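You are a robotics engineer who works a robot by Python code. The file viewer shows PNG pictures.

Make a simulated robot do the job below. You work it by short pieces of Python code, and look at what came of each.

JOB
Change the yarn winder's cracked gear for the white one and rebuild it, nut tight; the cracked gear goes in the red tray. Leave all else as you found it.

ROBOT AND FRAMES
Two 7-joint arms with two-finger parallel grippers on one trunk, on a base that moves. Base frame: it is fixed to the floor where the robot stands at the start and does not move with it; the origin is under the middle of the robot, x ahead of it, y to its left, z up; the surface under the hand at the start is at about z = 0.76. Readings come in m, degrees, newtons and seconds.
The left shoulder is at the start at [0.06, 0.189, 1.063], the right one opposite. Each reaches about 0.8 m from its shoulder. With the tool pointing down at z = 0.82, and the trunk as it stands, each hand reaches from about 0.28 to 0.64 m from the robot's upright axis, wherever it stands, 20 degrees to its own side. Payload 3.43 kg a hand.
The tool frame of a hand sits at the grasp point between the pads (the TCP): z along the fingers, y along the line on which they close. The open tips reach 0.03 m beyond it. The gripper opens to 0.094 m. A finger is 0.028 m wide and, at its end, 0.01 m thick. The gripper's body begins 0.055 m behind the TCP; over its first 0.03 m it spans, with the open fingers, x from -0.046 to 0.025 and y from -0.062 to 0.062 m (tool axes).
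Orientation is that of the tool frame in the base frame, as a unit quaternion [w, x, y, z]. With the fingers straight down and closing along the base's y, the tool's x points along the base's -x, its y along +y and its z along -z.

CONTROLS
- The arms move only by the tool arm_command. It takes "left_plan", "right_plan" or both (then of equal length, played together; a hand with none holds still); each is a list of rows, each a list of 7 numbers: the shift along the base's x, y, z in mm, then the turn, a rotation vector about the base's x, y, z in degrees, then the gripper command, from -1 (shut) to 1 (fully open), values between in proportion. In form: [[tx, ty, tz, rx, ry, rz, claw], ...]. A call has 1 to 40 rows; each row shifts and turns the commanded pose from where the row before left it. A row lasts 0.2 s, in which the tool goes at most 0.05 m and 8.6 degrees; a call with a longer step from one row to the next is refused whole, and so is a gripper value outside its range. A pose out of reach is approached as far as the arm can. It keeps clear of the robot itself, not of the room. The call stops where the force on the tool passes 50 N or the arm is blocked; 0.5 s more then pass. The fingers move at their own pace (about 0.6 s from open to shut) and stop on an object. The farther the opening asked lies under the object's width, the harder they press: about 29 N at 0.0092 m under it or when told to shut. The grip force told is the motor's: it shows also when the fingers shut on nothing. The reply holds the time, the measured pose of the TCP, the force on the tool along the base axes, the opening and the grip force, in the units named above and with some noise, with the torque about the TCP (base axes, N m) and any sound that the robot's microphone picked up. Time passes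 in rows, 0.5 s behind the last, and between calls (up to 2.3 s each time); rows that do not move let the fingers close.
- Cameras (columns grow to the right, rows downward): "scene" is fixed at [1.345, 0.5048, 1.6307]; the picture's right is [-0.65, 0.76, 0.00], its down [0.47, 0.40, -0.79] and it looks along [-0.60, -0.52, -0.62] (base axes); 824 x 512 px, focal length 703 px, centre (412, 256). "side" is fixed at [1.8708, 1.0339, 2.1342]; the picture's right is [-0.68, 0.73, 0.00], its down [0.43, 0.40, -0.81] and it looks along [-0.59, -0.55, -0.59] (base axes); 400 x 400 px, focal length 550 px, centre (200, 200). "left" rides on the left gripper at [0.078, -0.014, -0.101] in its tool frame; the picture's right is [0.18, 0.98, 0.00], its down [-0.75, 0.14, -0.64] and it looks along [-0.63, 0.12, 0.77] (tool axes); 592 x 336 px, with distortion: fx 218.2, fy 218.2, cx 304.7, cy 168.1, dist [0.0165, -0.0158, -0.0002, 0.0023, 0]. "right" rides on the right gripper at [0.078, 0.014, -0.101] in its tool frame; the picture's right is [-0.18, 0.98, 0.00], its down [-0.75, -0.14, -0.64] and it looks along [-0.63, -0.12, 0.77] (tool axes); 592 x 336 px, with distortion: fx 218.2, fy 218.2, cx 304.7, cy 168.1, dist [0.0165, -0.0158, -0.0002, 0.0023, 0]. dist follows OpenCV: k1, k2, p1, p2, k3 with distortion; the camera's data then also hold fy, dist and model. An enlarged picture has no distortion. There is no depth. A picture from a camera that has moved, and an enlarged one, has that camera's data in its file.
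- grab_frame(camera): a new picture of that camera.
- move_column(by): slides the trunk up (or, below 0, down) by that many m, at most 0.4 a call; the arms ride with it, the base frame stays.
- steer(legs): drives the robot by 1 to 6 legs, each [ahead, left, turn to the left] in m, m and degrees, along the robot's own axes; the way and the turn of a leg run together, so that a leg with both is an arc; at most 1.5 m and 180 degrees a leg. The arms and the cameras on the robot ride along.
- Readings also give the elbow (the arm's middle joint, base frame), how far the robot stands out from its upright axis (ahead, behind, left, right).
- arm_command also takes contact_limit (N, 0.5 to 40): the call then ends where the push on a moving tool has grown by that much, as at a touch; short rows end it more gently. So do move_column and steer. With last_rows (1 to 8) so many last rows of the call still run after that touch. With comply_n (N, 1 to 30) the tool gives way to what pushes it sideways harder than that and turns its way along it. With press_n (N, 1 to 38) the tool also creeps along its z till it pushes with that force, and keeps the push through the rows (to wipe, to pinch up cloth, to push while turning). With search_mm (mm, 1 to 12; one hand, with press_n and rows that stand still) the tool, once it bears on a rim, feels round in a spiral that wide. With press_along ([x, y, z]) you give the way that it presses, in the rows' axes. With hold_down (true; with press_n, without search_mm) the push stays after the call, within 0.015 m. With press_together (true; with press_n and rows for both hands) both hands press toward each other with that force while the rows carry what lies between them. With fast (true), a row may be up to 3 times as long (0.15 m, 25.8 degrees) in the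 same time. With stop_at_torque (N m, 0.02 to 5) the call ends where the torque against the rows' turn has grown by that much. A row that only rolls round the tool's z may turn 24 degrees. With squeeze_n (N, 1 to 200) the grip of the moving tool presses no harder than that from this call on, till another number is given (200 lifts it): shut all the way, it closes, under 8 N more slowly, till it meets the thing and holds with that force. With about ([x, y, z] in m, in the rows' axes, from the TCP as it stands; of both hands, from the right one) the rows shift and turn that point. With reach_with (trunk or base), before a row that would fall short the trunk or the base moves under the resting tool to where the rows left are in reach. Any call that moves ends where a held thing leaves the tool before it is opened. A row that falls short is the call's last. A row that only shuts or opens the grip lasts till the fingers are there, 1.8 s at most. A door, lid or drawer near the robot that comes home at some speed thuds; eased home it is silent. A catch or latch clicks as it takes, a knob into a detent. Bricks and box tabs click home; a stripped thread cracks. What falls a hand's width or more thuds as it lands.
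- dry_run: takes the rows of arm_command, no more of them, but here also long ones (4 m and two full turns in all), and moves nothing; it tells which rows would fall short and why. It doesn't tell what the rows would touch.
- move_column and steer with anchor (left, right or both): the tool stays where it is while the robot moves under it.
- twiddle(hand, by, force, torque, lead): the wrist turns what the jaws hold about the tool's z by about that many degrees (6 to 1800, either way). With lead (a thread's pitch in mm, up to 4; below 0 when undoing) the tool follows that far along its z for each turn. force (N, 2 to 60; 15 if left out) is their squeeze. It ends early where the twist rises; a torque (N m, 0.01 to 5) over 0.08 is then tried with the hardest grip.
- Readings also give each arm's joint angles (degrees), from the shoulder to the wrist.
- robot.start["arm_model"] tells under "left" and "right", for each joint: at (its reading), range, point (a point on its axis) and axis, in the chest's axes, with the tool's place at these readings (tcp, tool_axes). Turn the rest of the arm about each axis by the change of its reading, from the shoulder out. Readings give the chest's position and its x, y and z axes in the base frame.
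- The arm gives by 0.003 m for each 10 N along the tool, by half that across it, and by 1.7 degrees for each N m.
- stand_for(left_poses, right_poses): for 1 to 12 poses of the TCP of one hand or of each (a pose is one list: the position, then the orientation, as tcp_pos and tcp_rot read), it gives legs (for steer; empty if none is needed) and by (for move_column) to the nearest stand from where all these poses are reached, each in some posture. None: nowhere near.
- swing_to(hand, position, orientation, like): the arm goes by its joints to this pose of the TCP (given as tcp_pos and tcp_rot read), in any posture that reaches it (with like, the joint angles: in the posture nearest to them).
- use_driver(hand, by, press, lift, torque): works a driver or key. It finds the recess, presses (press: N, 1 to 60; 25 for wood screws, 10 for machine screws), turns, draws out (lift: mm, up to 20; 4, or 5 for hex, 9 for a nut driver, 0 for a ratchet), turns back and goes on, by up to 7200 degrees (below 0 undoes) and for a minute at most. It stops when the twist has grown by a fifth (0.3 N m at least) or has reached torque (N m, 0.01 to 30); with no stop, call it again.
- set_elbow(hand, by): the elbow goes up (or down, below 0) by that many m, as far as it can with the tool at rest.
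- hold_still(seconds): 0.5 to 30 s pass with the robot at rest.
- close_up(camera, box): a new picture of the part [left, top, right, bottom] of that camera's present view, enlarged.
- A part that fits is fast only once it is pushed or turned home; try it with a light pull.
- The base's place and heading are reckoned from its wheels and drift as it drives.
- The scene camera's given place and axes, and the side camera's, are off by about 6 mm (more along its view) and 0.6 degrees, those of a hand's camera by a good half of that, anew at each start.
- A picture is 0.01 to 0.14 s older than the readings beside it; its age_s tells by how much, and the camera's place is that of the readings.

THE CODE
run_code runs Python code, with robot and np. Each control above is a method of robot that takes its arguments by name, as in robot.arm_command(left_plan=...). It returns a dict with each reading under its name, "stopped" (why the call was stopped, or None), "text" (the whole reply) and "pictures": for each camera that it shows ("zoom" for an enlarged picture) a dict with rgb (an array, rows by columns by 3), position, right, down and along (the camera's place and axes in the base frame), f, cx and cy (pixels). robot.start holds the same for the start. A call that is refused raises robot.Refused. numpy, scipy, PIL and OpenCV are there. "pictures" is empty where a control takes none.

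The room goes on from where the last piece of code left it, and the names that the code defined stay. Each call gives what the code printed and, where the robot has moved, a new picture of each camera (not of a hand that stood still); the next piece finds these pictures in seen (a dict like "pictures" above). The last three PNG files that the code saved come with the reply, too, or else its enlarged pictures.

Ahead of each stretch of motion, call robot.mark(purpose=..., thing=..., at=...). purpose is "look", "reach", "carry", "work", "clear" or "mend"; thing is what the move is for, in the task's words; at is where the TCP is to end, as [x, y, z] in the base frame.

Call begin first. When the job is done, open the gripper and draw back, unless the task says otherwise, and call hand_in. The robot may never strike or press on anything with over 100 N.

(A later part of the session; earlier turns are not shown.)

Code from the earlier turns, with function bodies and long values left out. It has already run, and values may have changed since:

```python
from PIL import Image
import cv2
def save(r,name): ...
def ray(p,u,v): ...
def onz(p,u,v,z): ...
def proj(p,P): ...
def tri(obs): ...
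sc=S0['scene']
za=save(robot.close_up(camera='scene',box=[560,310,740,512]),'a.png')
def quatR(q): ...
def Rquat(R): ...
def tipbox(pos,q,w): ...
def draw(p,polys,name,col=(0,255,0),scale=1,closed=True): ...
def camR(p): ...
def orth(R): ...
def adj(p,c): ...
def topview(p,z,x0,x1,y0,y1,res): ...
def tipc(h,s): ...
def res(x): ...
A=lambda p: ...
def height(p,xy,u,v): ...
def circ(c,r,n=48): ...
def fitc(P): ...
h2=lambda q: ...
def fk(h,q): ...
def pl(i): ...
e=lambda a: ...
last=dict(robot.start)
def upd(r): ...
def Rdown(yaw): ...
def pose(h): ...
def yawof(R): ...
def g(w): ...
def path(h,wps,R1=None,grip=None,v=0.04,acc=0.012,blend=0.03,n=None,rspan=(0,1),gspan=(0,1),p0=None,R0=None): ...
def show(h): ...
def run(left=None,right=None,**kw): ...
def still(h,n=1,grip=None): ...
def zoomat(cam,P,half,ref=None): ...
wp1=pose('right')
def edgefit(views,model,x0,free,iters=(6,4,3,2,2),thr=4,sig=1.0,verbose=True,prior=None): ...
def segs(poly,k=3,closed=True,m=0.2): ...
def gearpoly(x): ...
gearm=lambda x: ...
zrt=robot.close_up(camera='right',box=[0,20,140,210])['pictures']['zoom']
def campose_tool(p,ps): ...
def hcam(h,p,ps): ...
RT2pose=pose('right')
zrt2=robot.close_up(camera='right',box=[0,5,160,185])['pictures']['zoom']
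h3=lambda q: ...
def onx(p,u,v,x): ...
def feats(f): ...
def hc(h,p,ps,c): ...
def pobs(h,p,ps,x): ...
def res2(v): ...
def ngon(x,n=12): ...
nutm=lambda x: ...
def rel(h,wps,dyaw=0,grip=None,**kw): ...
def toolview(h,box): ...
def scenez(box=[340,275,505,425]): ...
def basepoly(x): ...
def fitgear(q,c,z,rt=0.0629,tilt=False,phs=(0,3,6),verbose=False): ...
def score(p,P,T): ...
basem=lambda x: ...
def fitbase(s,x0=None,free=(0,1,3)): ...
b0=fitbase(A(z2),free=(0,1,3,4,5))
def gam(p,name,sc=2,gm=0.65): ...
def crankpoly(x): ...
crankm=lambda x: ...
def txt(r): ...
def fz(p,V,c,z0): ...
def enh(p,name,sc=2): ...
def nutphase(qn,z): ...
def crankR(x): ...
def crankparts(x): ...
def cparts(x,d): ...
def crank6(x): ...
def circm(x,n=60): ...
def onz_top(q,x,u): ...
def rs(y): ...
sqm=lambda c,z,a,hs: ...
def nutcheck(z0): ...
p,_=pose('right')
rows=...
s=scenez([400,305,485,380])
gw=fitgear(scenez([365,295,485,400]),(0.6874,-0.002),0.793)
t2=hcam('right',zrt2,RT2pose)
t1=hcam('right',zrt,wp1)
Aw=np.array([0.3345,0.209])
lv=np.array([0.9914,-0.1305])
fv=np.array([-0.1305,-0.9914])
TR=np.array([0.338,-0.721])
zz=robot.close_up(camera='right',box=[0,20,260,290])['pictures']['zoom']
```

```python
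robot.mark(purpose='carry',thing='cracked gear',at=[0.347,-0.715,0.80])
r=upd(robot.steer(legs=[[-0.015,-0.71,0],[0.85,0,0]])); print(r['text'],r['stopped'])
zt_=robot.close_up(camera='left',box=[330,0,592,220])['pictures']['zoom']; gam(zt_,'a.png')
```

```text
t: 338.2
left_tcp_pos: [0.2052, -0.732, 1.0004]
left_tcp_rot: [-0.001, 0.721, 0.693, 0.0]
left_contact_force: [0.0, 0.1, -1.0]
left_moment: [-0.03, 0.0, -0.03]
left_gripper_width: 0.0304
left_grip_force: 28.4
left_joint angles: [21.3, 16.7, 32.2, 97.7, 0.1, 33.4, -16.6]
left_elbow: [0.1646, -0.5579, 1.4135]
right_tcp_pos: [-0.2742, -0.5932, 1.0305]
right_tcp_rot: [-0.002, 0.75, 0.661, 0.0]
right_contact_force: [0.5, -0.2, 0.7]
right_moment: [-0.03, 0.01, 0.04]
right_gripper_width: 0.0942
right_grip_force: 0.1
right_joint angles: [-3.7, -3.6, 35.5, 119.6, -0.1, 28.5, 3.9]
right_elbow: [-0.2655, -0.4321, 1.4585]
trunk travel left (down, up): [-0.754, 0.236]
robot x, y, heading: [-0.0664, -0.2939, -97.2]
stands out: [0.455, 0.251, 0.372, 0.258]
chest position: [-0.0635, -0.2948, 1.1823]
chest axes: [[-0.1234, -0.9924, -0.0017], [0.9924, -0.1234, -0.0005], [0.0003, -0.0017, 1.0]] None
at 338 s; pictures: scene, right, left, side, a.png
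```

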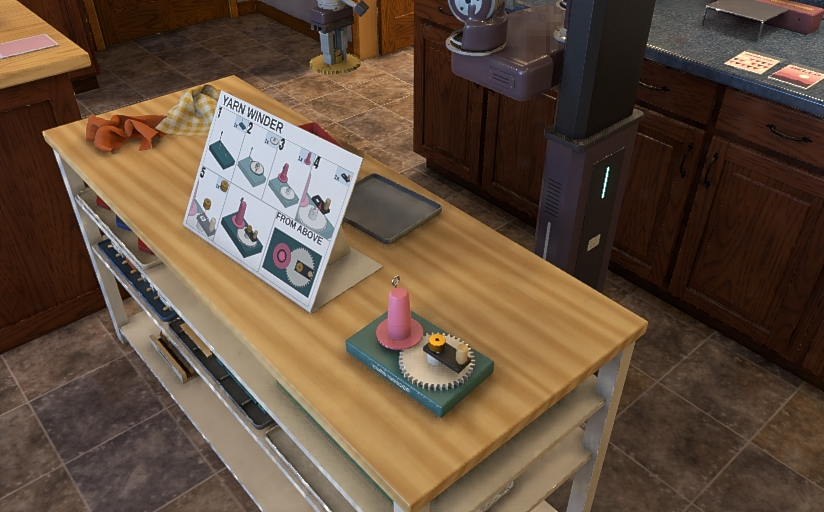

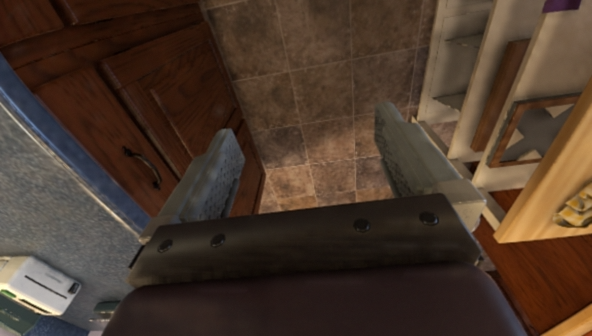

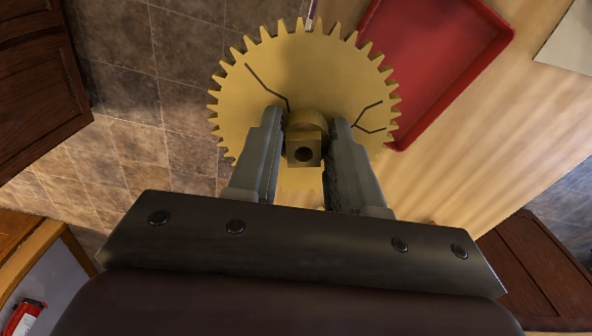

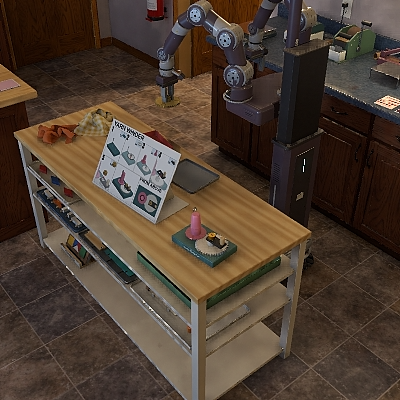

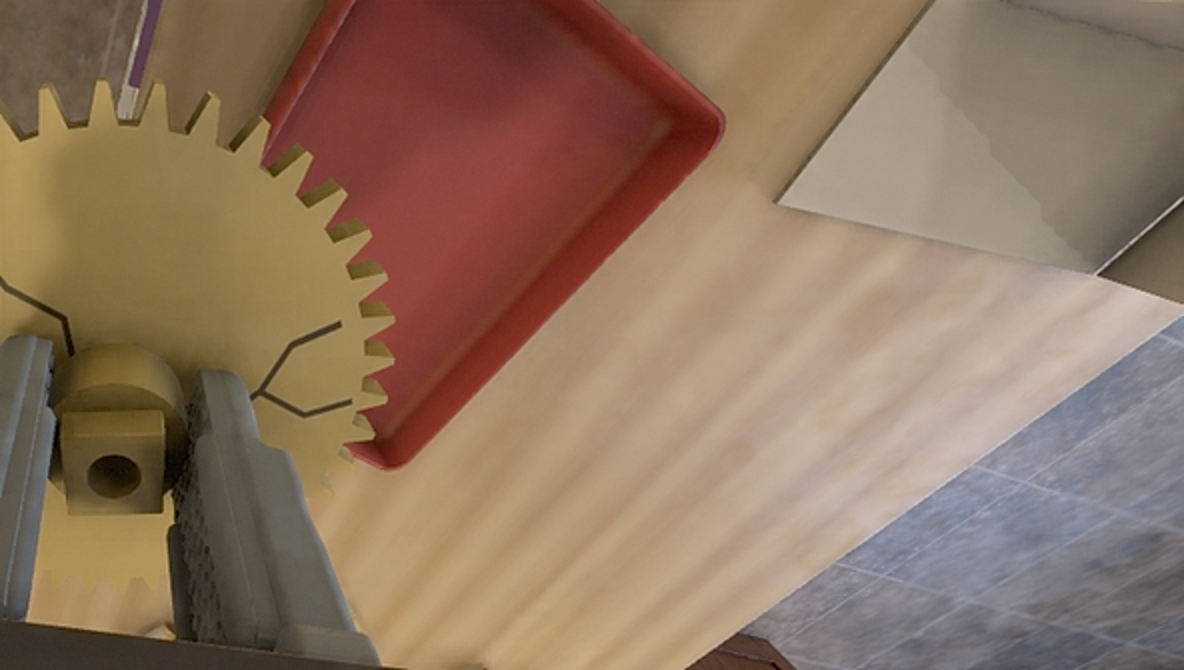

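```python
tq=hcam('left',zt_,pose('left'))
for z in (0.793,0.797):
    c1=onz(tq,*h2((733,122)),z); c2=onz(tq,*h2((396,477)),z); e1=onz(tq,*h2((597,0)),z); w1=onz(tq,*h2((352,0)),z); w2=onz(tq,*h2((272,140)),z)
    u=(c2-c1)/np.linalg.norm(c2-c1); nrm=np.array([u[1],-u[0],0]); wd=((w1+w2)/2-c1)@nrm
    print(z,c1,c2,'len',np.linalg.norm(c2-c1),'width',wd,'centre',(c1+c2)/2+nrm*wd/2, 'dir',np.degrees(np.arctan2(u[1],u[0])))
TC=((c1+c2)/2+nrm*wd/2)[:2]
p,R=pose('left')
rows=path('left',[[*TC,0.93],[*TC,0.852]],None,blend=0.05,v=0.035,acc=0.008)
print(len(rows),robot.dry_run(left_plan=rows+[[0,0,-50,0,0,0,-1.0]])['text'])
tv=topview(hcam('left',seen['left'],pose('left')),0.795,0.15,0.6,-0.95,-0.5,0.0007); cv2.circle(tv,(int((-0.5-TC[1])/0.0007),int((0.6-TC[0])/0.0007)),90,(0,255,0),1); Image.fromarray(tv).save('a.png')
```

```text
0.793 [ 0.451  -0.6614  0.793 ] [ 0.3909 -0.8523  0.793 ] len 0.2001286175591531 width 0.16613978463633713 centre [ 0.3417 -0.7319  0.793 ] dir -107.45229355094986
0.797 [ 0.4476 -0.6614  0.797 ] [ 0.3884 -0.8498  0.797 ] len 0.19748772350848717 width 0.16394740668371718 centre [ 0.3398 -0.731   0.797 ] dir -107.45229355094983
10 every row is in reach
at 338 s; pictures: scene, side, a.png
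```

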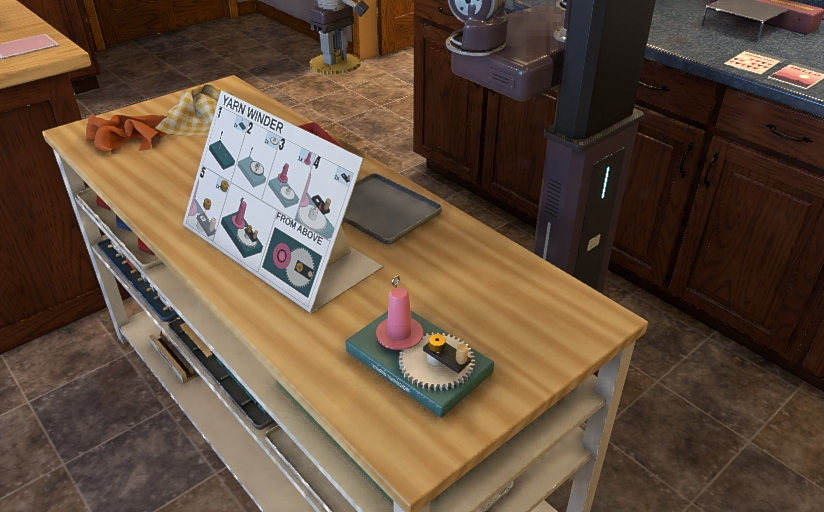

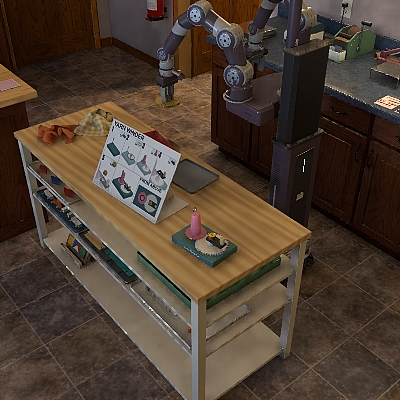

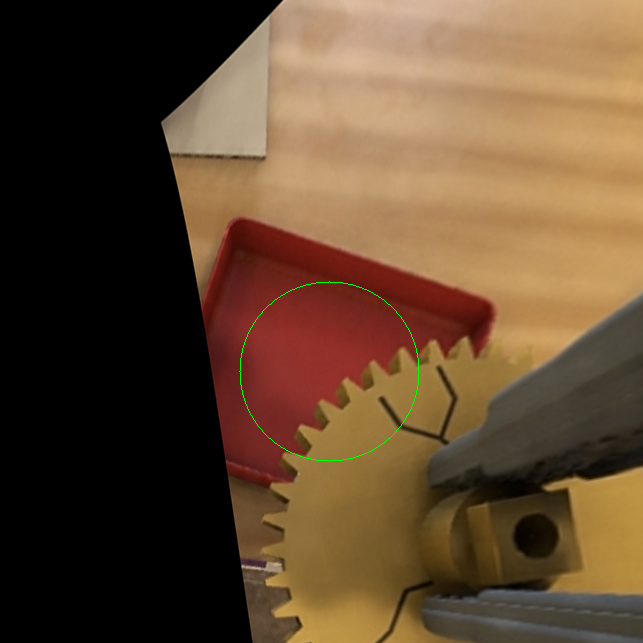

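```python
TC=np.array([0.3403,-0.7305])
robot.mark(purpose='carry',thing='cracked gear',at=[*TC,0.803])
r=run(left=path('left',[[*TC,0.93],[*TC,0.816]],None,blend=0.05,v=0.035,acc=0.008))
r=run(left=[[0,0,-2.5,0,0,0,-1.0]]*9,contact_limit=3)
```

```text
left t 340.6 pos [ 0.3417 -0.7289  0.8148] yaw -92.3 tilt [0. 0.] F [0.2, 0.0, -1.7] M [0.0, 0.01, 0.0] w 0.0304 gf 29.2 q [39.6, 51.5, 34.0, 72.5, 0.1, 21.9, -34.9] stopped: None
  >> left joints allow a turn about the tool's z of: [130.0, -200.0]
left t 342.5 pos [ 0.3402 -0.7305  0.803 ] yaw -92.3 tilt [0. 0.] F [0.2, -0.8, -0.3] M [0.01, 0.0, -0.02] w 0.0304 gf 28.8 q [39.5, 53.5, 33.9, 71.2, 0.1, 21.4, -34.8] stopped: stopped in row 7 (left hand): the force on the tool changed by as much as was asked; the commanded pose now lies on the row's line, as far along as the tool got
  >> left joints allow a turn about the tool's z of: [130.0, -200.0] | stopped in row 7 (left hand): the force on the tool changed by as much as was asked; the commanded pose now lies on the row's line, as far along as the tool got
at 342 s; pictures: scene, left, side
```

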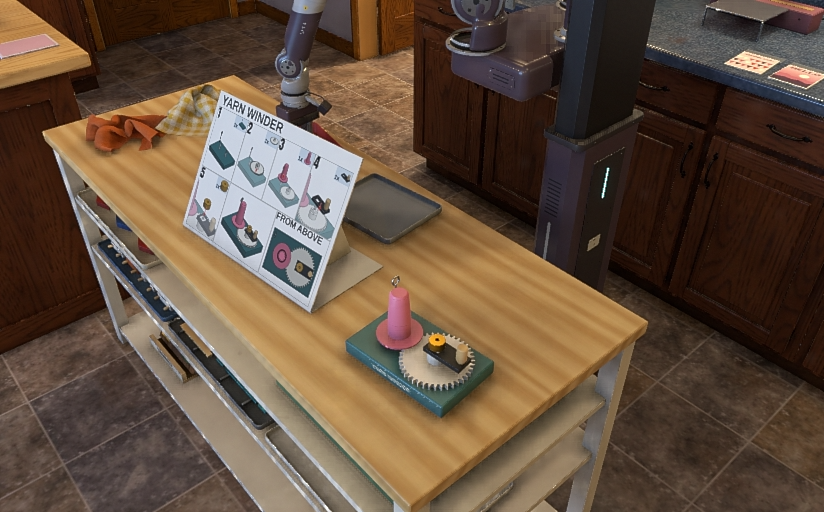

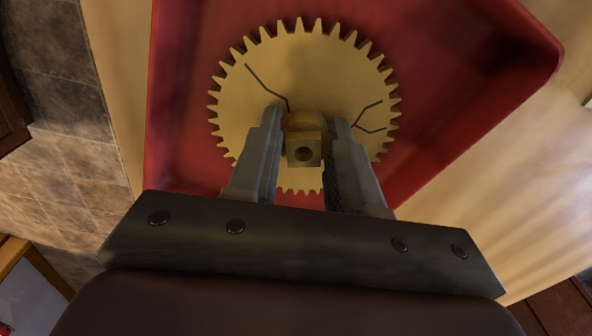

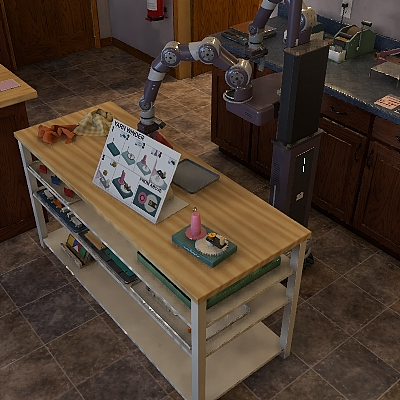

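```python
print(pose('left'))
robot.mark(purpose='clear',thing='cracked gear',at=[0.28,-0.69,1.02])
r=run(left=still('left',1,g(0.055)))
print(r['text'] if isinstance(r,dict) else r)
r=run(left=path('left',[[0.34,-0.7305,0.92],[0.28,-0.69,1.02]],None,1.0,blend=0.05,gspan=(0.3,0.9)))
print(r['text'] if isinstance(r,dict) else r)
```

```text
(array([ 0.3402, -0.7305,  0.803 ]), array([[ 0.0396,  0.9992,  0.    ],
       [ 0.9992, -0.0396,  0.    ],
       [ 0.    ,  0.    , -1.    ]]))
left t 343.0 pos [ 0.3401 -0.7307  0.8027] yaw -92.3 tilt [-0.08  0.08] F [0.5, 0.3, -0.4] M [-0.02, 0.02, -0.02] w 0.0555 gf 0.0 q [39.5, 53.6, 33.8, 71.1, 0.1, 21.5, -34.9] stopped: None
  >> left joints allow a turn about the tool's z of: [130.0, -200.0]
t: 343.0
left_tcp_pos: [0.3401, -0.7307, 0.8027]
left_tcp_rot: [-0.001, 0.721, 0.693, 0.0]
left_contact_force: [0.5, 0.3, -0.4]
left_mean force: [0.15, -0.27, -0.26]
left_moment: [-0.02, 0.02, -0.02]
left_gripper_width: 0.0555
left_grip_force: 0.0
left_joint angles: [39.5, 53.6, 33.8, 71.1, 0.1, 21.5, -34.9]
left_elbow: [0.2681, -0.6201, 1.2501]
right_tcp_pos: [-0.274, -0.5924, 1.0303]
right_tcp_rot: [-0.001, 0.75, 0.661, 0.0]
right_contact_force: [0.8, 0.2, 0.0]
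right_mean force: [0.25, -0.06, 0.12]
right_moment: [-0.04, 0.01, -0.04]
right_gripper_width: 0.0942
right_grip_force: 0.1
right_joint angles: [-3.7, -3.7, 35.5, 119.7, -0.1, 28.5, 3.9]
right_elbow: [-0.262, -0.4296, 1.4585]
left joints allow a turn about the tool's z of: [130.0, -200.0]
trunk travel left (down, up): [-0.754, 0.236]
robot x, y, heading: [-0.0664, -0.2939, -97.2]
stands out: [0.439, 0.251, 0.51, 0.257]
chest position: [-0.0634, -0.2944, 1.181]
chest axes: [[-0.1234, -0.9924, -0.0013], [0.9924, -0.1234, -0.001], [0.0008, -0.0014, 1.0]]
left t 345.4 pos [ 0.2805 -0.6881  1.022 ] yaw -92.3 tilt [0. 0.] F [1.0, -0.8, 0.8] M [0.02, 0.0, 0.01] w 0.0919 gf 0.0 q [35.0, 12.0, 31.8, 100.8, 0.2, 35.3, -30.4] stopped: None
  >> left joints allow a turn about the tool's z of: [140.0, -200.0]
t: 345.4
left_tcp_pos: [0.2805, -0.6881, 1.022]
left_tcp_rot: [0.0, 0.721, 0.693, 0.0]
left_contact_force: [1.0, -0.8, 0.8]
left_moment: [0.02, 0.0, 0.01]
left_gripper_width: 0.0919
left_grip_force: 0.0
left_joint angles: [35.0, 12.0, 31.8, 100.8, 0.2, 35.3, -30.4]
left_elbow: [0.1943, -0.5221, 1.4267]
right_tcp_pos: [-0.2743, -0.5922, 1.0303]
right_tcp_rot: [-0.001, 0.75, 0.661, 0.0]
right_contact_force: [0.1, -0.8, 0.2]
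right_moment: [0.01, 0.0, 0.01]
right_gripper_width: 0.0942
right_grip_force: 0.1
right_joint angles: [-3.7, -3.7, 35.5, 119.7, -0.1, 28.5, 3.9]
right_elbow: [-0.264, -0.4327, 1.4598]
left joints allow a turn about the tool's z of: [140.0, -200.0]
trunk travel left (down, up): [-0.754, 0.236]
robot x, y, heading: [-0.0664, -0.2939, -97.2]
stands out: [0.405, 0.251, 0.454, 0.258]
chest position: [-0.0635, -0.2948, 1.1826]
chest axes: [[-0.1233, -0.9924, -0.001], [0.9924, -0.1233, -0.0006], [0.0005, -0.0011, 1.0]]
at 345 s; pictures: scene, left, side
```

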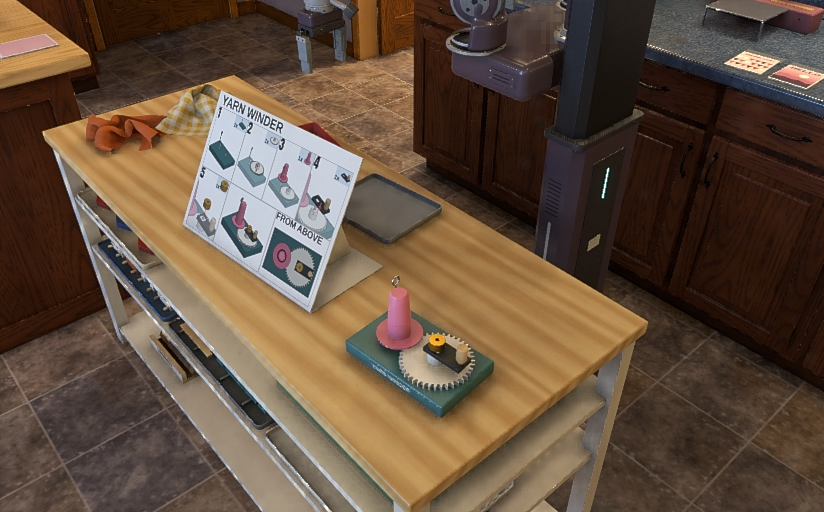

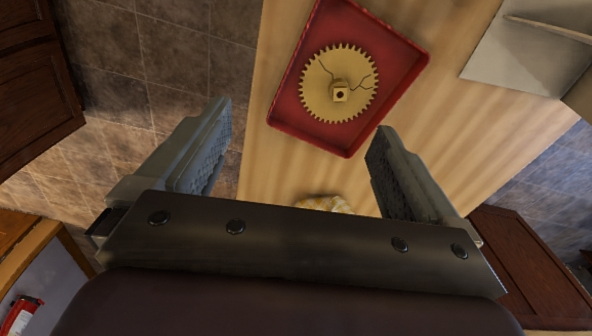

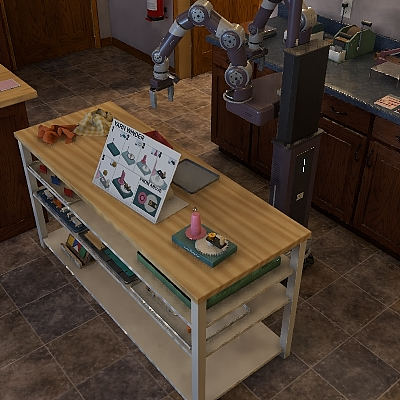

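```python
from PIL import Image
a=robot.close_up(camera='scene',box=[330,265,510,425])['pictures']['zoom']['rgb']
Image.fromarray(a).save('final_winder.png')
b=robot.close_up(camera='scene',box=[175,85,375,320])['pictures']['zoom']['rgb']
Image.fromarray(b).save('final_sheet.png')
c=robot.close_up(camera='left',box=[250,0,450,170])['pictures']['zoom']['rgb']
Image.fromarray(c).save('final_tray.png')
```

```text
at 345 s; pictures: final_winder.png, final_sheet.png, final_tray.png
```

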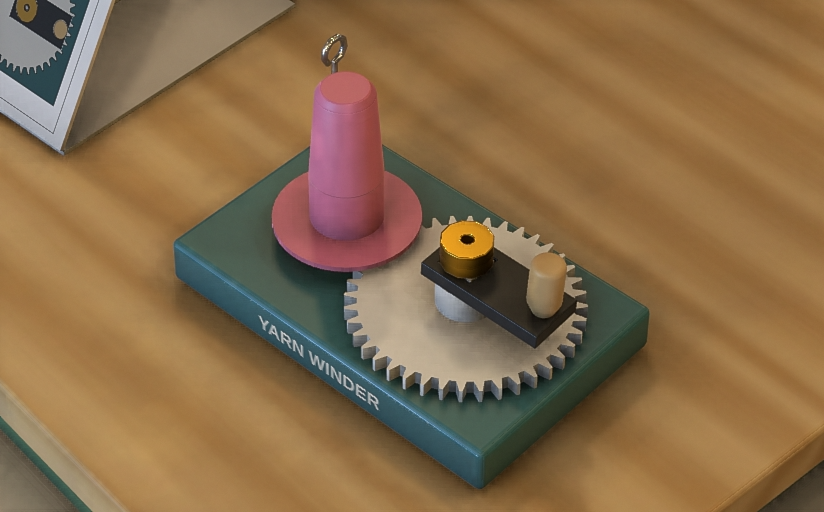

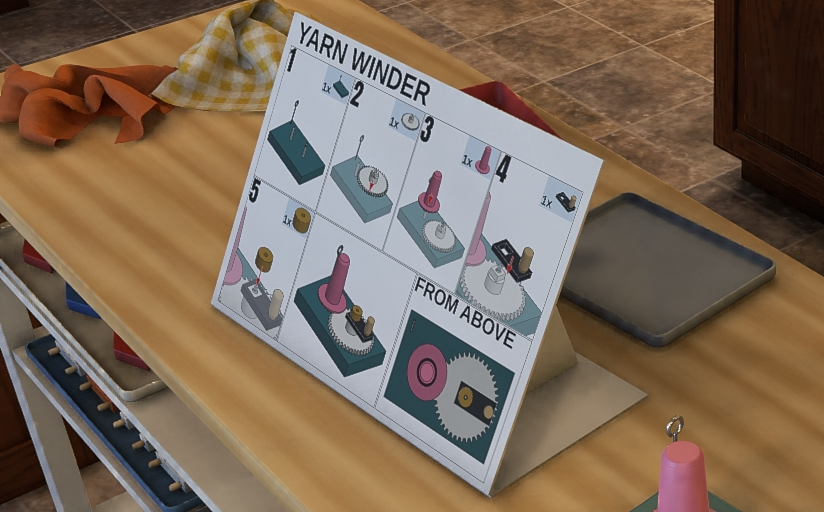

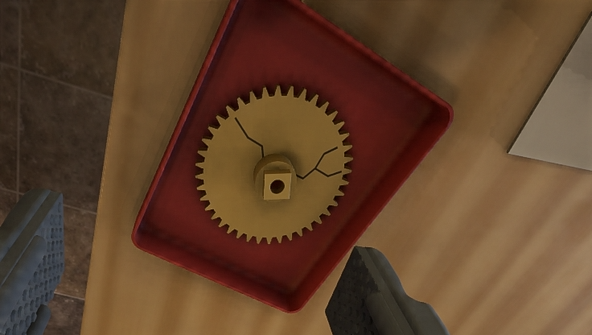

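Request:
hand_in()

```text
Handed in.
```

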